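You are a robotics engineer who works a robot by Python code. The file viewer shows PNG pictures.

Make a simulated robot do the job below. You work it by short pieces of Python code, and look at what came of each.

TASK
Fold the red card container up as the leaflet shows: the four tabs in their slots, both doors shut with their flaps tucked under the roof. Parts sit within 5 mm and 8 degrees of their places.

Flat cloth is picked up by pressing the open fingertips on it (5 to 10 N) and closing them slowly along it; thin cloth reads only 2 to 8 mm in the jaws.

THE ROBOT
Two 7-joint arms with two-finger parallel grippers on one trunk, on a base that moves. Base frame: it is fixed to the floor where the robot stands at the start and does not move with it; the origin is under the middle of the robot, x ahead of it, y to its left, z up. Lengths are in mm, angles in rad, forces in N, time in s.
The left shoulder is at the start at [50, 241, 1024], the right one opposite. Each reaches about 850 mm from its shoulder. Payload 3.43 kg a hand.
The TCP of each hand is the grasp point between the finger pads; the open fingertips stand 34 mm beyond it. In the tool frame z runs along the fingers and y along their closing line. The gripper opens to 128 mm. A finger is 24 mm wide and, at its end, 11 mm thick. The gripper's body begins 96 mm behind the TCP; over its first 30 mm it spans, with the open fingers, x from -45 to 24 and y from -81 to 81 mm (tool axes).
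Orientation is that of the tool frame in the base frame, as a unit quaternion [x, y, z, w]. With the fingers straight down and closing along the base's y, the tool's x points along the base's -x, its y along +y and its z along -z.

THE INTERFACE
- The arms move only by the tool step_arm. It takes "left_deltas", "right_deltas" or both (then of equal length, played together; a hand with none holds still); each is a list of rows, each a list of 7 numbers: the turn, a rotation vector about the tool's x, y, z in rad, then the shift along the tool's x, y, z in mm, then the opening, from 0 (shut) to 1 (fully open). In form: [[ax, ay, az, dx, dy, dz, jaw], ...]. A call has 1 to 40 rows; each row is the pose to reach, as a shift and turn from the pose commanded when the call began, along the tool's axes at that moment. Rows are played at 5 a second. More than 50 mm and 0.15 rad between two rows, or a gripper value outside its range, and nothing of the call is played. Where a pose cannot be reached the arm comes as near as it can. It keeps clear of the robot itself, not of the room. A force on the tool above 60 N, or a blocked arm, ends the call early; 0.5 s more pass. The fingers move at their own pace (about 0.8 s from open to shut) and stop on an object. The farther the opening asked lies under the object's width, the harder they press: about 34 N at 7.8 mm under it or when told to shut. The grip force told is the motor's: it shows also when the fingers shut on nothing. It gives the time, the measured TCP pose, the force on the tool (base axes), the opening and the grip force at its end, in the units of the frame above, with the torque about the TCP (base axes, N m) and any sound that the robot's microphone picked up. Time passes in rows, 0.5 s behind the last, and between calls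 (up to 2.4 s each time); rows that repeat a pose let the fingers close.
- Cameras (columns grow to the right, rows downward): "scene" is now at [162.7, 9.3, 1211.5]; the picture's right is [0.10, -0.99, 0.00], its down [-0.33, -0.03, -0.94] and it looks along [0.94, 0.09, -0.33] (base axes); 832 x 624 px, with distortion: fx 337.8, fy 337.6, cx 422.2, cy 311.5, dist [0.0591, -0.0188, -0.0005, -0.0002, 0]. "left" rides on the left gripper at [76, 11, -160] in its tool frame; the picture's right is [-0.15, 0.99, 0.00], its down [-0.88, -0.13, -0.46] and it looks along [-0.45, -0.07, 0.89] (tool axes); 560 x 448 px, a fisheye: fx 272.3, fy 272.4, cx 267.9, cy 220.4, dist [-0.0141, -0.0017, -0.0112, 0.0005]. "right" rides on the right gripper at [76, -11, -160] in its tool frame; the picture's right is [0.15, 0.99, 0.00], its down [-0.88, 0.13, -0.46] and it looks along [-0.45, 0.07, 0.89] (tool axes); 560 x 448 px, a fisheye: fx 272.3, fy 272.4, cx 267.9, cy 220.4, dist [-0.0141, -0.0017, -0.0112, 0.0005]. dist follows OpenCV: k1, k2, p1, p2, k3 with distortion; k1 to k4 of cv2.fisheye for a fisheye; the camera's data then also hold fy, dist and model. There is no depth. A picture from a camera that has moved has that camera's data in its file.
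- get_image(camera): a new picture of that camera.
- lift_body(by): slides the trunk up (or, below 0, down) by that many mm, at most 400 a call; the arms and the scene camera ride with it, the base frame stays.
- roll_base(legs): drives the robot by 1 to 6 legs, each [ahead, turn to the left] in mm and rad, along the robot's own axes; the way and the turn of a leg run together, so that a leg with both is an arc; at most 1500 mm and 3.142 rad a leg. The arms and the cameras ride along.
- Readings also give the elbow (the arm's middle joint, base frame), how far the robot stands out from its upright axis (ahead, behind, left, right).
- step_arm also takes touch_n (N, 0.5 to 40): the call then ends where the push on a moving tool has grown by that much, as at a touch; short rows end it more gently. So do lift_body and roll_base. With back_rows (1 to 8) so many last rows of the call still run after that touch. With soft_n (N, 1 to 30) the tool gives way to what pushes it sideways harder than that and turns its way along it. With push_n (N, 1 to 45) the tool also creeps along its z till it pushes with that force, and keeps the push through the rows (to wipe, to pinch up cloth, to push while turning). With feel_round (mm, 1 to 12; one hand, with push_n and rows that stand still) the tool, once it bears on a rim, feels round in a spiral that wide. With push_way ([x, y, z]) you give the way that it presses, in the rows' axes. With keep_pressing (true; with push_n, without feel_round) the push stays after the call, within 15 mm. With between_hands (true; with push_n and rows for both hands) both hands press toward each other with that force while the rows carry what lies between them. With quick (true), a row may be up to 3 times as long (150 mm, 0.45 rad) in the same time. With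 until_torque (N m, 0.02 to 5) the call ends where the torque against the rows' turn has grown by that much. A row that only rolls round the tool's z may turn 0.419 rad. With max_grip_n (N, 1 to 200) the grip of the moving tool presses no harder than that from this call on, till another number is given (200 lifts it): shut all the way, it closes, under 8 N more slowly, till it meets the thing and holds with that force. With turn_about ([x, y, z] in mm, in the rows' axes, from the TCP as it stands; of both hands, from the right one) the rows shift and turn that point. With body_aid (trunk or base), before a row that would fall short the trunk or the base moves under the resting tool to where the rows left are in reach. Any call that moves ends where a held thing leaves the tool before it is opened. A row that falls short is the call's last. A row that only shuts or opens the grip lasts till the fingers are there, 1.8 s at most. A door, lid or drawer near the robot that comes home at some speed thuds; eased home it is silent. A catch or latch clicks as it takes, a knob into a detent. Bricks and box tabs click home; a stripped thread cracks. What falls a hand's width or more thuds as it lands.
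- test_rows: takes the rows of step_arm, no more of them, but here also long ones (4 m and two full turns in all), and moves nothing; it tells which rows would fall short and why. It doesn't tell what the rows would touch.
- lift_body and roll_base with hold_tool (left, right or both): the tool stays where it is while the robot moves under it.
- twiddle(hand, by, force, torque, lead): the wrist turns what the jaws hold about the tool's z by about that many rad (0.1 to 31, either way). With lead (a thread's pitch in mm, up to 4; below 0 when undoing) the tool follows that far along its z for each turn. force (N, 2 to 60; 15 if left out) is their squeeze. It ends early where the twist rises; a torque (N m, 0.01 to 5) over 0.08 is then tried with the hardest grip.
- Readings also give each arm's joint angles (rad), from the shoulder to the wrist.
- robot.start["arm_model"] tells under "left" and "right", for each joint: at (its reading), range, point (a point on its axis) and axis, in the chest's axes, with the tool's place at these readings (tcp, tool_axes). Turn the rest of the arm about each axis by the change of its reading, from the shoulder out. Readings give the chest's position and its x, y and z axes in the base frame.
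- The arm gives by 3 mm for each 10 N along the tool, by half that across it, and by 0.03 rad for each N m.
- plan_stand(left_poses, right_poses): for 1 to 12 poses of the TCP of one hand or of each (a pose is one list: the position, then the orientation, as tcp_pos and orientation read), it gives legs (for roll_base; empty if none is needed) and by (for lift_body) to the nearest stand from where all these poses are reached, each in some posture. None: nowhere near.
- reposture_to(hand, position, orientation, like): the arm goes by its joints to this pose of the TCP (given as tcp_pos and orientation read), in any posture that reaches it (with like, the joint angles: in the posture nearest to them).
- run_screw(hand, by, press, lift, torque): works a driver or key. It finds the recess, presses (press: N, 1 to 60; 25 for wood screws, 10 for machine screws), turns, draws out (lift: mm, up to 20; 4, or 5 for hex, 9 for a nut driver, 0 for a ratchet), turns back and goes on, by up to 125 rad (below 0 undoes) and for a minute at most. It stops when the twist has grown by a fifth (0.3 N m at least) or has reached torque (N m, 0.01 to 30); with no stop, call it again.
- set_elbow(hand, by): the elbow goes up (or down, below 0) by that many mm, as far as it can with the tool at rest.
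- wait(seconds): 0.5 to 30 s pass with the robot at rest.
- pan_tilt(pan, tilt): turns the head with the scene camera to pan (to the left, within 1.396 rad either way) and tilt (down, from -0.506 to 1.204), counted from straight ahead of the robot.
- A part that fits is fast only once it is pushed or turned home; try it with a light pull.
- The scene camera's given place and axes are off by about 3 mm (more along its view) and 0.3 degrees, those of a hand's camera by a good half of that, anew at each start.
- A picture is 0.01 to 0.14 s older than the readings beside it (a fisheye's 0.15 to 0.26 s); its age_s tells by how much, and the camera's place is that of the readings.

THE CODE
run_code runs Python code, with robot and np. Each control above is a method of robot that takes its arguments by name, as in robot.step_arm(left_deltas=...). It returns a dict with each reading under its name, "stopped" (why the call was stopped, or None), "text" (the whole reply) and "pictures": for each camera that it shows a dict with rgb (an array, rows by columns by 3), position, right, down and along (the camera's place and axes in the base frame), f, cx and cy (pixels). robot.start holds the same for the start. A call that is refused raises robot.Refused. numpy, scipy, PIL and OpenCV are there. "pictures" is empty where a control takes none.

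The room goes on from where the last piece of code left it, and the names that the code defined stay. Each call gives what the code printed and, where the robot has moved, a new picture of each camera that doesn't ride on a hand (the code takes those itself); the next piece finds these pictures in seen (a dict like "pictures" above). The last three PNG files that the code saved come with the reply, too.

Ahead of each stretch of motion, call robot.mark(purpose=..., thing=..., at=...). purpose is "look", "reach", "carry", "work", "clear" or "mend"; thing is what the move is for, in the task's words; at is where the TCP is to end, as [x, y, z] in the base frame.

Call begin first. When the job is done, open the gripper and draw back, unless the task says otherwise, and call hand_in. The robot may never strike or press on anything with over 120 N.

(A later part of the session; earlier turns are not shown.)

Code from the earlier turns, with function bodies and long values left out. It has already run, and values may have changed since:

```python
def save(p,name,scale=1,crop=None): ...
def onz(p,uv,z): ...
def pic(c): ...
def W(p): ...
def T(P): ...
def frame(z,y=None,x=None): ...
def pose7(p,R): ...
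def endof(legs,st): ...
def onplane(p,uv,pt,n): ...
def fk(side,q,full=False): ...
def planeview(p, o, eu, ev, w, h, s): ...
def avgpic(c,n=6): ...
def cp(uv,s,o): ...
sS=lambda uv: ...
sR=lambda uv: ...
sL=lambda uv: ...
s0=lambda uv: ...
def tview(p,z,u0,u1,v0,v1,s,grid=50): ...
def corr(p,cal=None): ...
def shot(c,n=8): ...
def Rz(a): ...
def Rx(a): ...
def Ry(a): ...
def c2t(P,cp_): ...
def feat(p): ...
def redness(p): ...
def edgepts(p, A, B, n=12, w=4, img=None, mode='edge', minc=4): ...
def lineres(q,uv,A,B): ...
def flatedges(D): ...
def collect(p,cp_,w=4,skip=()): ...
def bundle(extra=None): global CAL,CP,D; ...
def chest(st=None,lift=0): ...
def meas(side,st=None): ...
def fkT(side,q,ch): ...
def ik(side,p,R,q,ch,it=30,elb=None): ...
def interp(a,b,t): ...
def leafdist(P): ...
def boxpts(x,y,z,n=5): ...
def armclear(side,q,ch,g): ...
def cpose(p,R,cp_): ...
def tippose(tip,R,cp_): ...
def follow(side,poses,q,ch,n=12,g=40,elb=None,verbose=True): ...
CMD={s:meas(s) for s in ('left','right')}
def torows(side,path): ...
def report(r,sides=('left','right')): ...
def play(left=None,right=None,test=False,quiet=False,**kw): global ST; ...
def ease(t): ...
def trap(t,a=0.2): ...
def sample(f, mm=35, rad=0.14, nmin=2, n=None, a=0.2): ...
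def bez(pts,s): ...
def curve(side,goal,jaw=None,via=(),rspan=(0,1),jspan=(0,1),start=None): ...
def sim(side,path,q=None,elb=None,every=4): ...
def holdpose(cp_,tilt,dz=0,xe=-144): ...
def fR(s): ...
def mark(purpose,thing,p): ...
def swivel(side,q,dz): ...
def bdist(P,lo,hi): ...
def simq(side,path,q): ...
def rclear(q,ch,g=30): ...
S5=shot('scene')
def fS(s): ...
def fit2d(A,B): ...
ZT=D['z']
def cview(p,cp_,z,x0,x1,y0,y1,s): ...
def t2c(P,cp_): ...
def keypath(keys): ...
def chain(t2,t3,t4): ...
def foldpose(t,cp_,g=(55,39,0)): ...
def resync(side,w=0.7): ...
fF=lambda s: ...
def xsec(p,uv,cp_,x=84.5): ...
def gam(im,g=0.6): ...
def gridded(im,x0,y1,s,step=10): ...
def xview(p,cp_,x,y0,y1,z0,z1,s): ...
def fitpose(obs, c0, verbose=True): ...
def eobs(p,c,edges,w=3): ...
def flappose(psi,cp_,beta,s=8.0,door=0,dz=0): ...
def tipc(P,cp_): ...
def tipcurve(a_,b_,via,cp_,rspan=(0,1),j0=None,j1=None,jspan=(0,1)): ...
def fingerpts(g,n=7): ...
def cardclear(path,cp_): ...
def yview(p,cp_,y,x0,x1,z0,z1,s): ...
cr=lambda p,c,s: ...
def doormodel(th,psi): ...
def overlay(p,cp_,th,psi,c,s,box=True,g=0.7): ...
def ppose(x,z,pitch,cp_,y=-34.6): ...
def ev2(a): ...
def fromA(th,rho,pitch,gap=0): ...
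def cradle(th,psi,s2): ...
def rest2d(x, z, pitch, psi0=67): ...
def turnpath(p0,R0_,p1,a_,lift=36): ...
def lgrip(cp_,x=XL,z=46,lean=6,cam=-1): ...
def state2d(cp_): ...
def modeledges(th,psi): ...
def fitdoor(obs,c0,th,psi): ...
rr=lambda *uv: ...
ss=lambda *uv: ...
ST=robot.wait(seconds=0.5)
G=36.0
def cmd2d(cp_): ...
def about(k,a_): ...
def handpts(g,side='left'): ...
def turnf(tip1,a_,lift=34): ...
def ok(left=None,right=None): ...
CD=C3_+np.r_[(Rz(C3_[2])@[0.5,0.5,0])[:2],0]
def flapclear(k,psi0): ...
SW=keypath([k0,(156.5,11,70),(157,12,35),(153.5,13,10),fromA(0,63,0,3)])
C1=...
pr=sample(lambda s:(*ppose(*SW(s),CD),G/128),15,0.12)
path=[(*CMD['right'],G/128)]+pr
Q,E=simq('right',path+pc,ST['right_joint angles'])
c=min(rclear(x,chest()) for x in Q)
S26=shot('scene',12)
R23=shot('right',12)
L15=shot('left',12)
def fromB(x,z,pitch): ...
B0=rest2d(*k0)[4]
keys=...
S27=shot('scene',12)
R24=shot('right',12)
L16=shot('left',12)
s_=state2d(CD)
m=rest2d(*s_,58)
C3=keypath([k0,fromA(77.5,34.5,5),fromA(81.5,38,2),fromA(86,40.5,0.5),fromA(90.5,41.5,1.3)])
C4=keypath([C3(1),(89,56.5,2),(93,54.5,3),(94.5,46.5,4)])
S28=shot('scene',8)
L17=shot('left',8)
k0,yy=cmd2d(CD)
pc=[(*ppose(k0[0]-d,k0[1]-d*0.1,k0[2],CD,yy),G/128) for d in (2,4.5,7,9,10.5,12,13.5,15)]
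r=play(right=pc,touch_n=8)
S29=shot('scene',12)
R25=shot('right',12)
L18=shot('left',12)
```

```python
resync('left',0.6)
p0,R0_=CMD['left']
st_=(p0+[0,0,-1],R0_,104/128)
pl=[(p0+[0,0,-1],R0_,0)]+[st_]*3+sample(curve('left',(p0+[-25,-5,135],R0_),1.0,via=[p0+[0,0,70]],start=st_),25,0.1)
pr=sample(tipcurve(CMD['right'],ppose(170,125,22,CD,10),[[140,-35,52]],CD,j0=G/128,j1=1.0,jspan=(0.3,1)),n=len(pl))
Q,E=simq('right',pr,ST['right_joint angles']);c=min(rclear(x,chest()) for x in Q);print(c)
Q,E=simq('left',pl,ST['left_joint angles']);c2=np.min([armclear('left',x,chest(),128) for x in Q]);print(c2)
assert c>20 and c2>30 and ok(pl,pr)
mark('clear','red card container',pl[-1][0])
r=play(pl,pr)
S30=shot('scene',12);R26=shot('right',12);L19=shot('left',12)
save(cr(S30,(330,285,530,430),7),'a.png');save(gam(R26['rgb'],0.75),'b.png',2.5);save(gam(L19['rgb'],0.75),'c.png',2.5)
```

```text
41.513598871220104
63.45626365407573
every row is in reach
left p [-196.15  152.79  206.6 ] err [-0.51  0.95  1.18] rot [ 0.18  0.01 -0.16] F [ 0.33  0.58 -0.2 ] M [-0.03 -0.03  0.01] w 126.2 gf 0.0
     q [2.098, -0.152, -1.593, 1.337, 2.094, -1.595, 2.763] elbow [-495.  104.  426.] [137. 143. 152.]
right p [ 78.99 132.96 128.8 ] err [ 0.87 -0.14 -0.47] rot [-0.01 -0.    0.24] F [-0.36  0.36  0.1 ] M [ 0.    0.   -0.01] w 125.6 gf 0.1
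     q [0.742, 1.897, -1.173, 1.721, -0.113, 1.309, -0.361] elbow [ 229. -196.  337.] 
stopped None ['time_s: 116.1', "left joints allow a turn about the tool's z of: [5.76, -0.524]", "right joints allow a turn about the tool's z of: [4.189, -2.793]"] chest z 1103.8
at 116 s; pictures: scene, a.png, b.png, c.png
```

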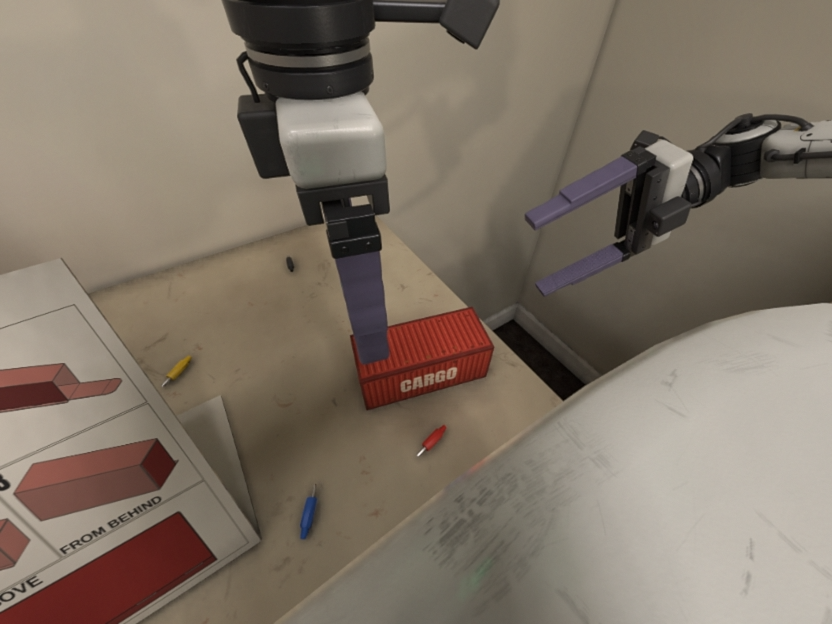

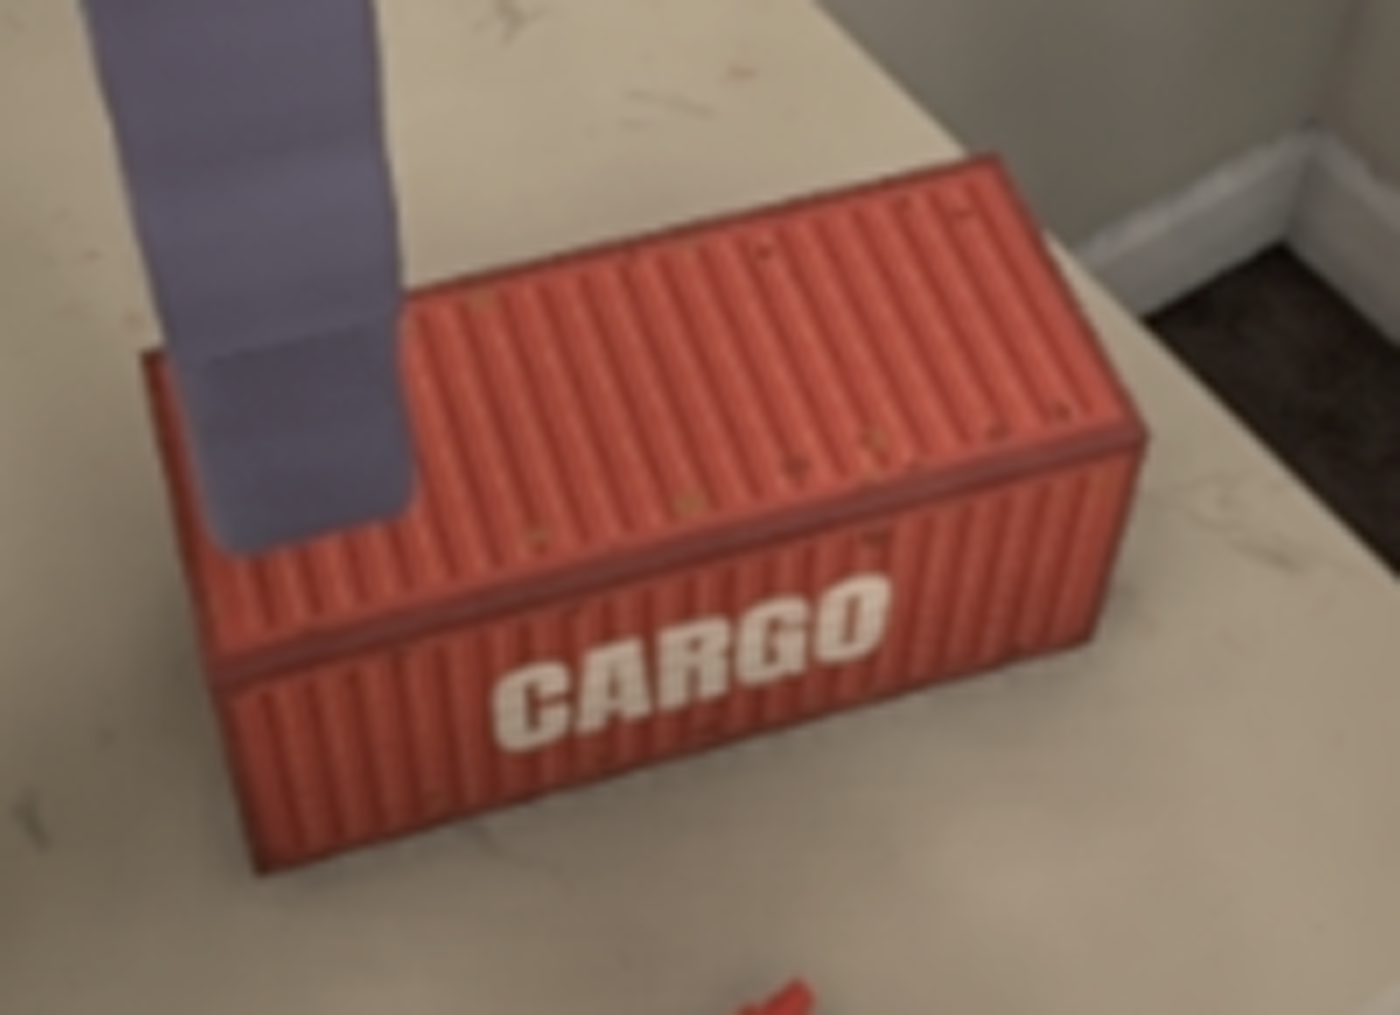

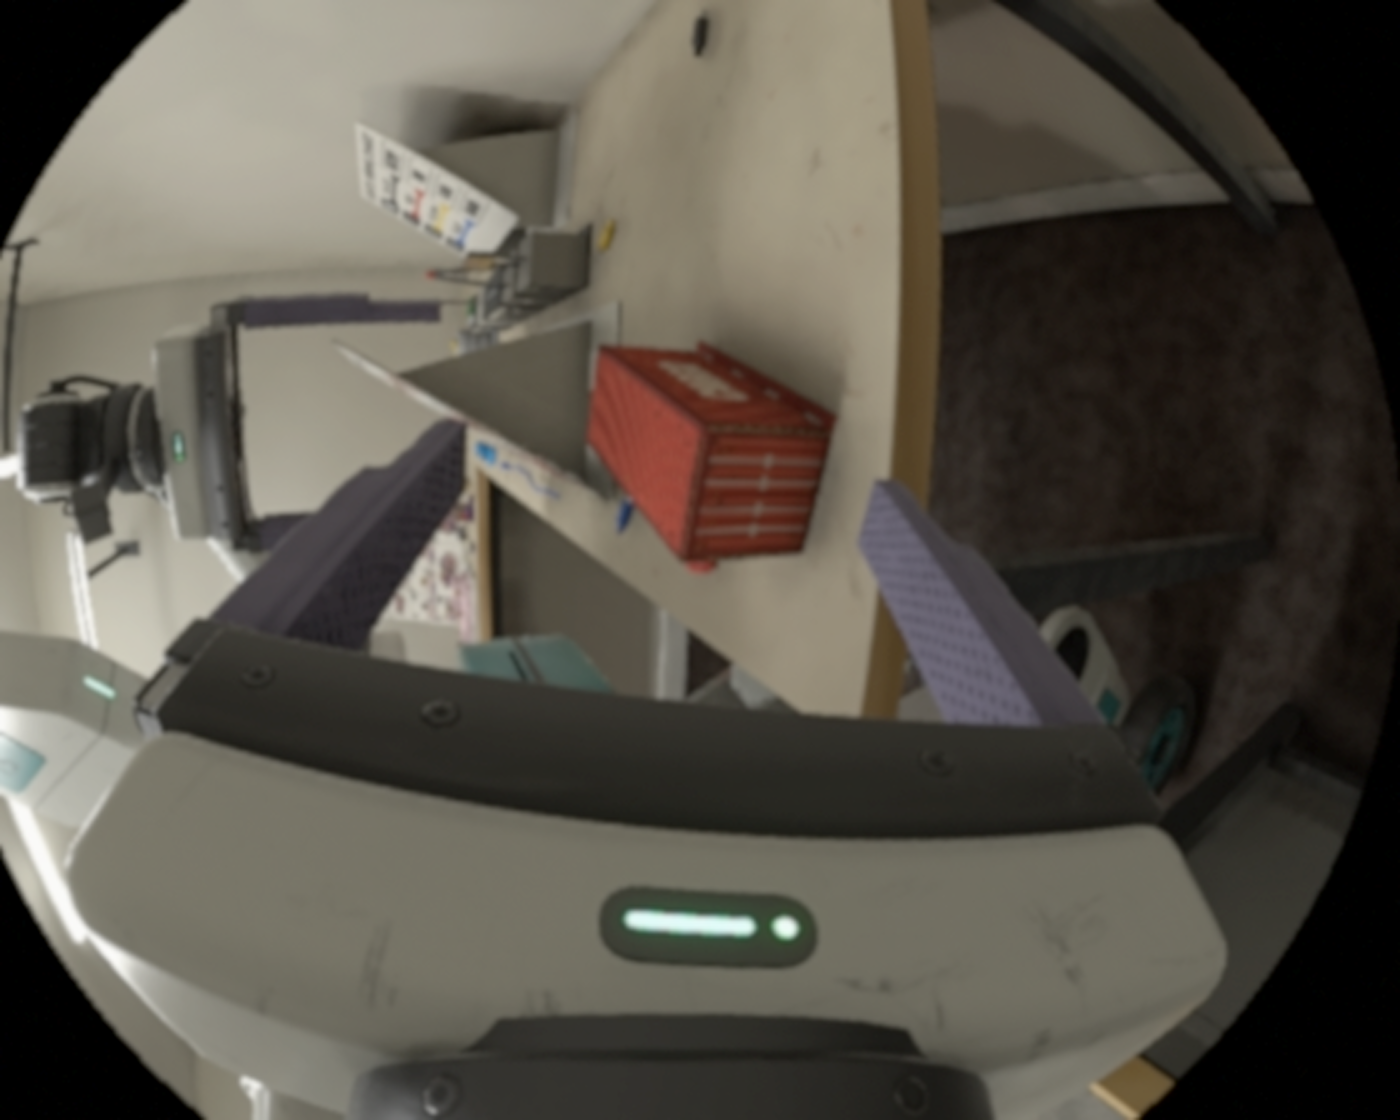

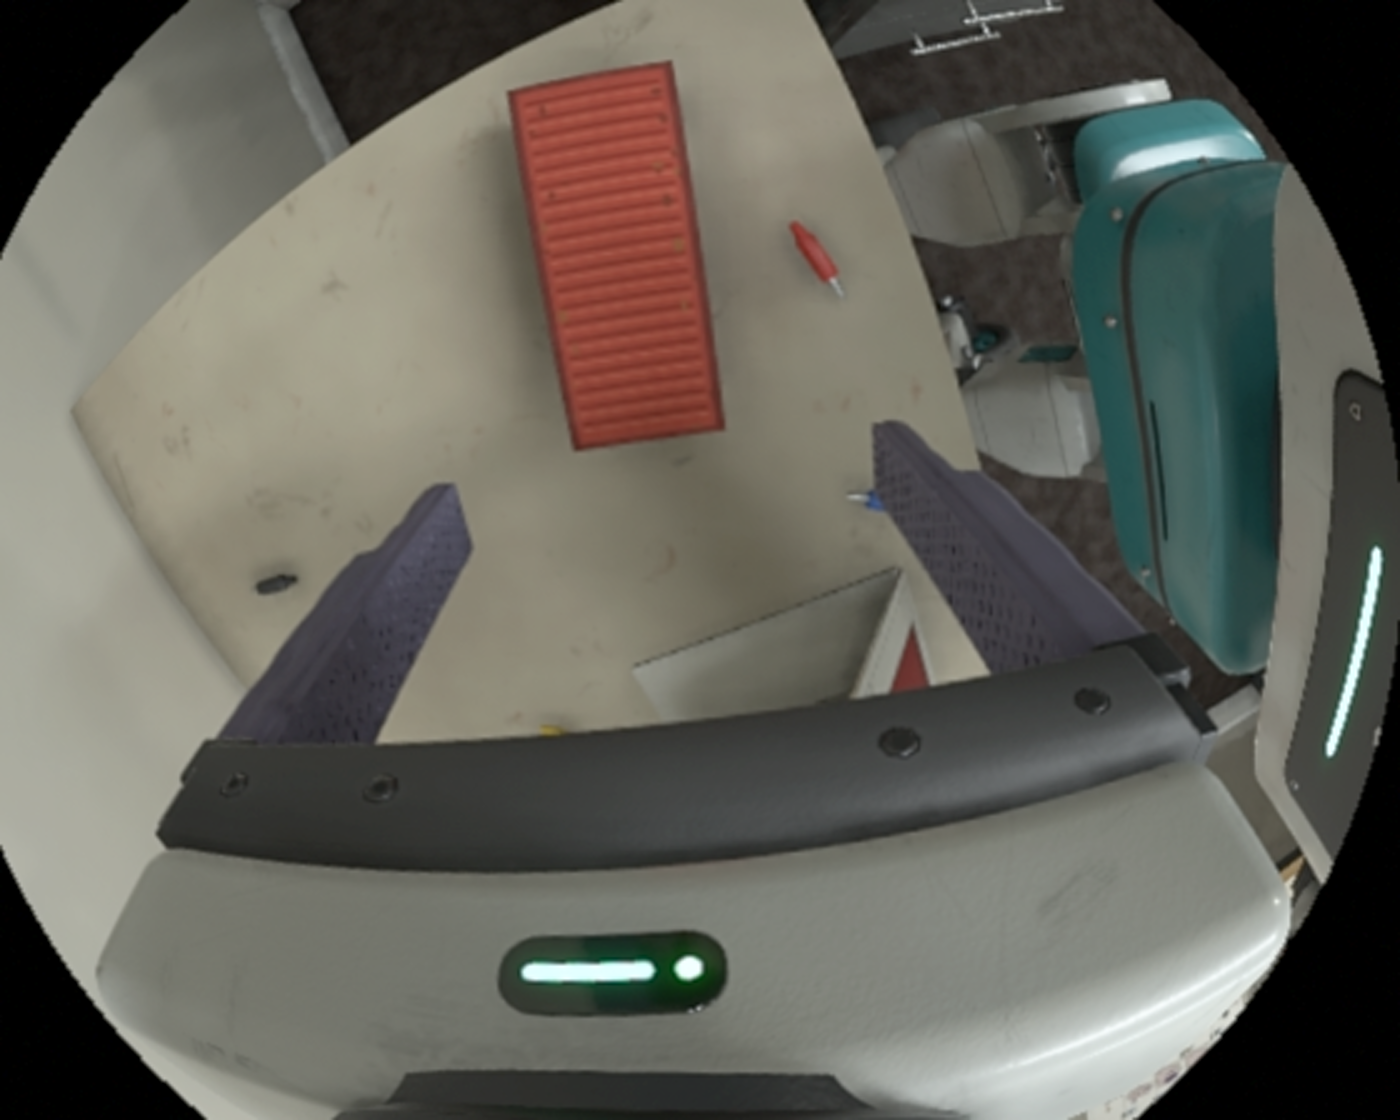

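```python
ST=robot.wait(seconds=3);print([l for l in ST['text'].split('\n') if 'heard' in l])
S31=shot('scene',12);R27=shot('right',16);L20=shot('left',16)
B=T(onz(corr(L20),cp([(508,91),(672,61),(726,429),(574,451)],2.5,(0,0)),830+ZT+71.5))
CF=fit2d([(85,1),(85,-70),(-85,-70),(-85,1)],B);print(t2c(B,CF))
save(gridded(gam(cview(L20,CF,ZT+71,-100,100,-85,15,7)),-100,15,7),'a.png')
save(xview(R27,CF,85,-85,25,-15,85,8),'b.png')
save(yview(R27,CF,1,-100,100,-20,85,7),'c.png')
for n,(a_,b_) in dict(red=((434,438),(434,438)),).items(): pass
d=np.abs(S31['rgb'].astype(float)/S31['rgb'][480:540,330:380].mean()-S5['rgb'].astype(float)/S5['rgb'][480:540,330:380].mean())
print('change near plugs/leaflet',[round(float(d[y-12:y+12,x-12:x+12].mean()),2) for x,y in ((434,438),(309,512),(179,369),(255,538))])
```

```text
[]
[[ 84.74   0.69  63.03]
 [ 84.66 -69.73  63.03]
 [-84.55 -70.01  63.03]
 [-84.84   1.06  63.03]]
change near plugs/leaflet [0.08, 0.02, 0.06, 0.03]
at 119 s; pictures: scene, a.png, b.png, c.png
```

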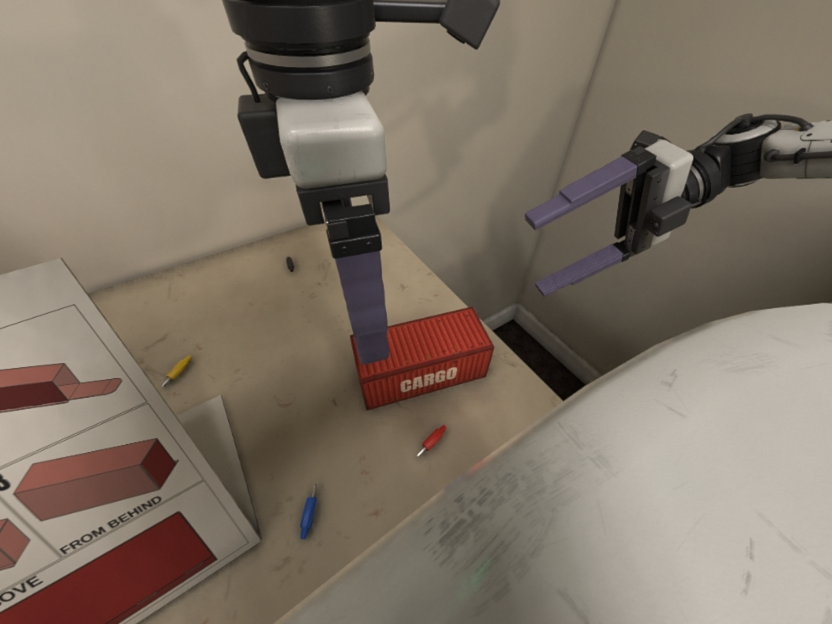

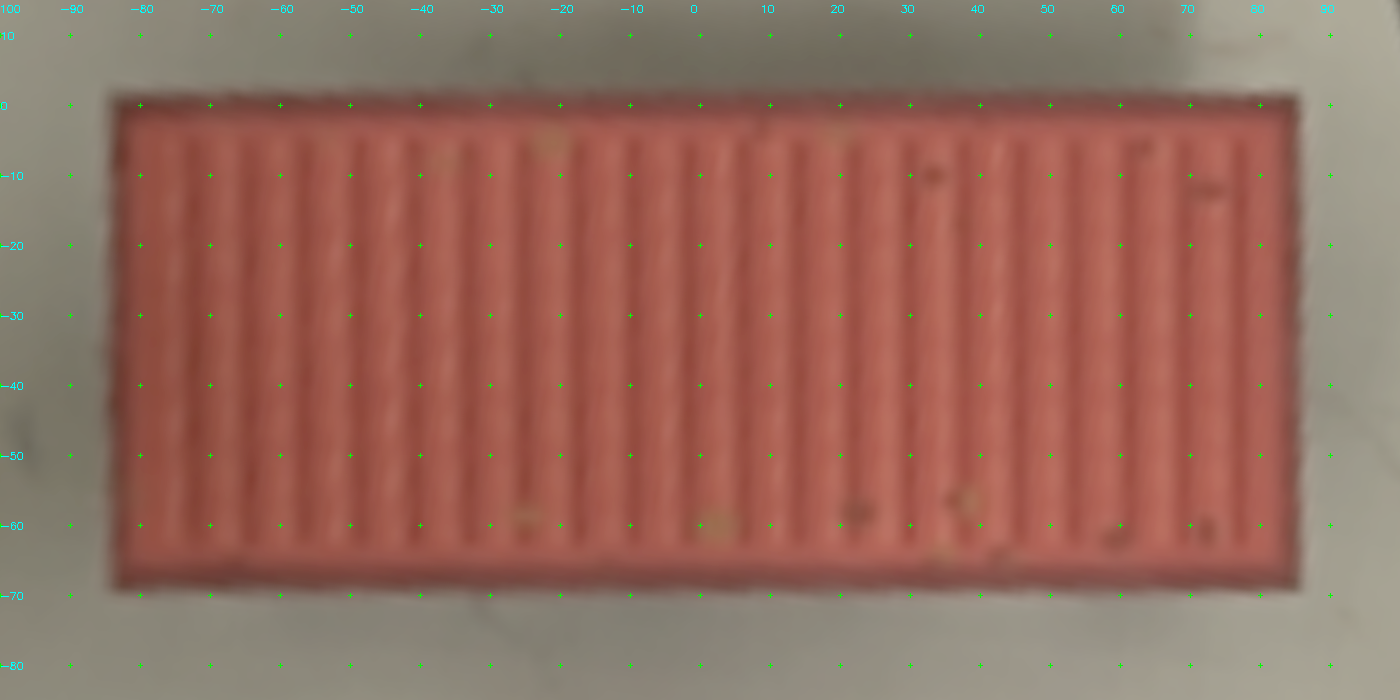

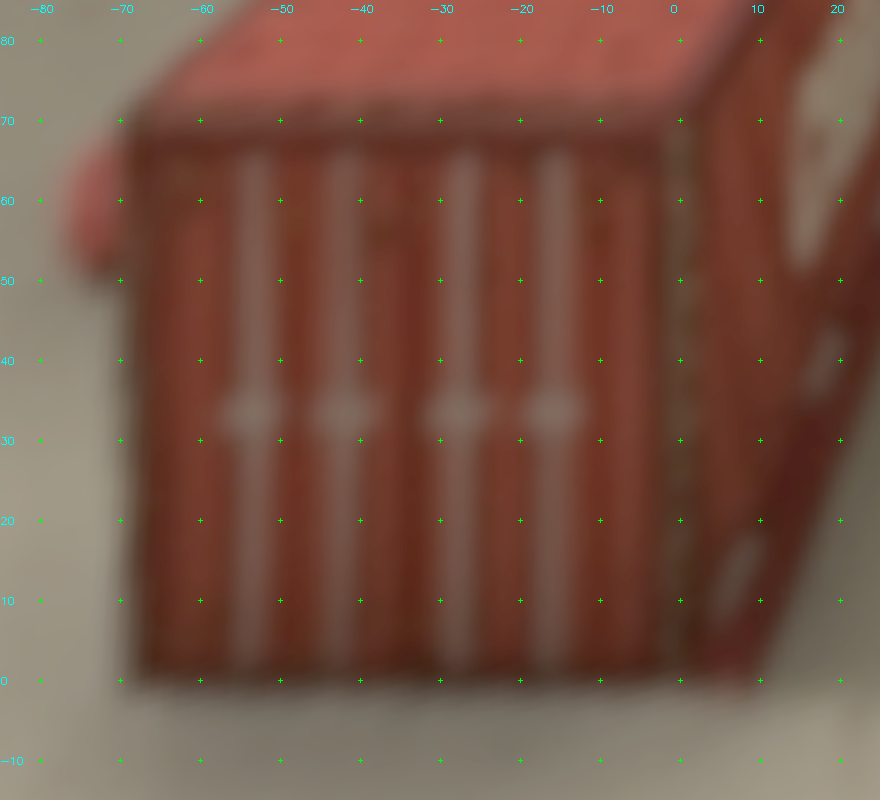

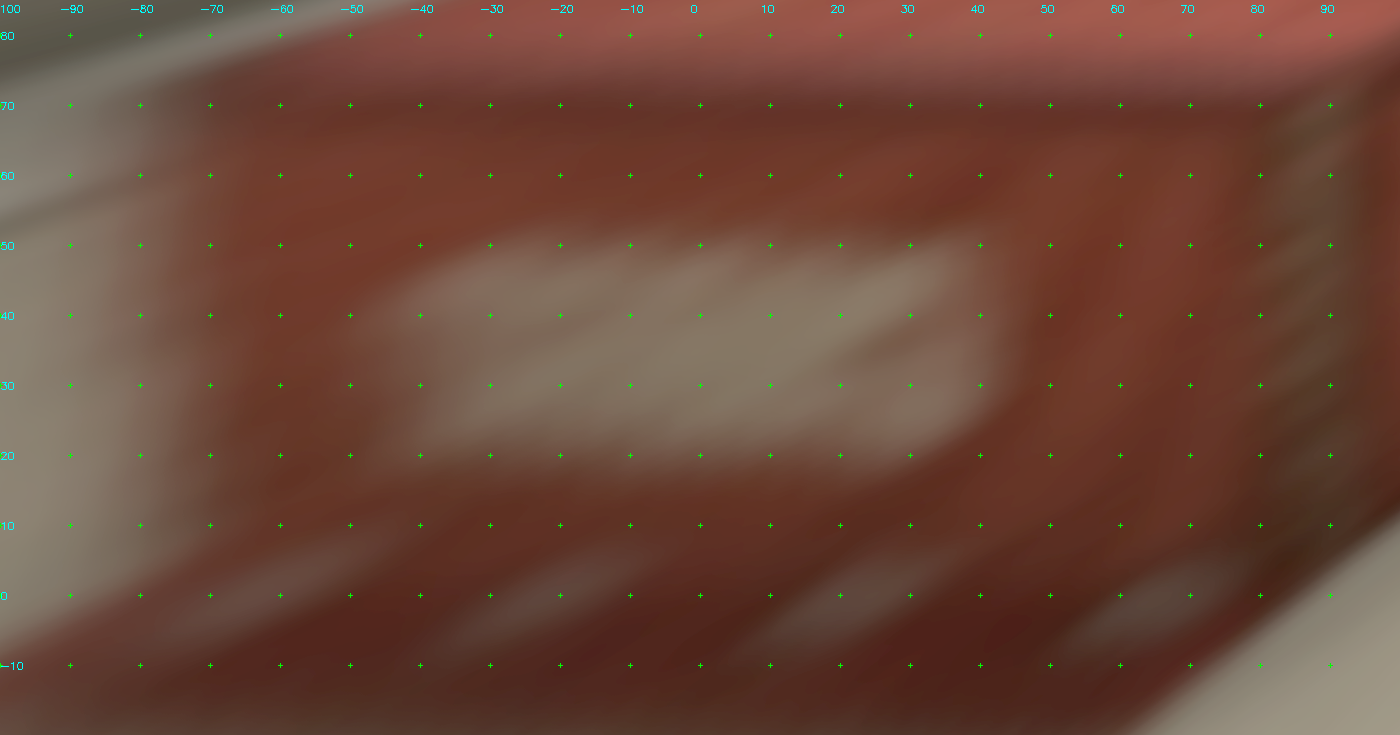

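Request:
hand_in()

```text
Handed in.
```

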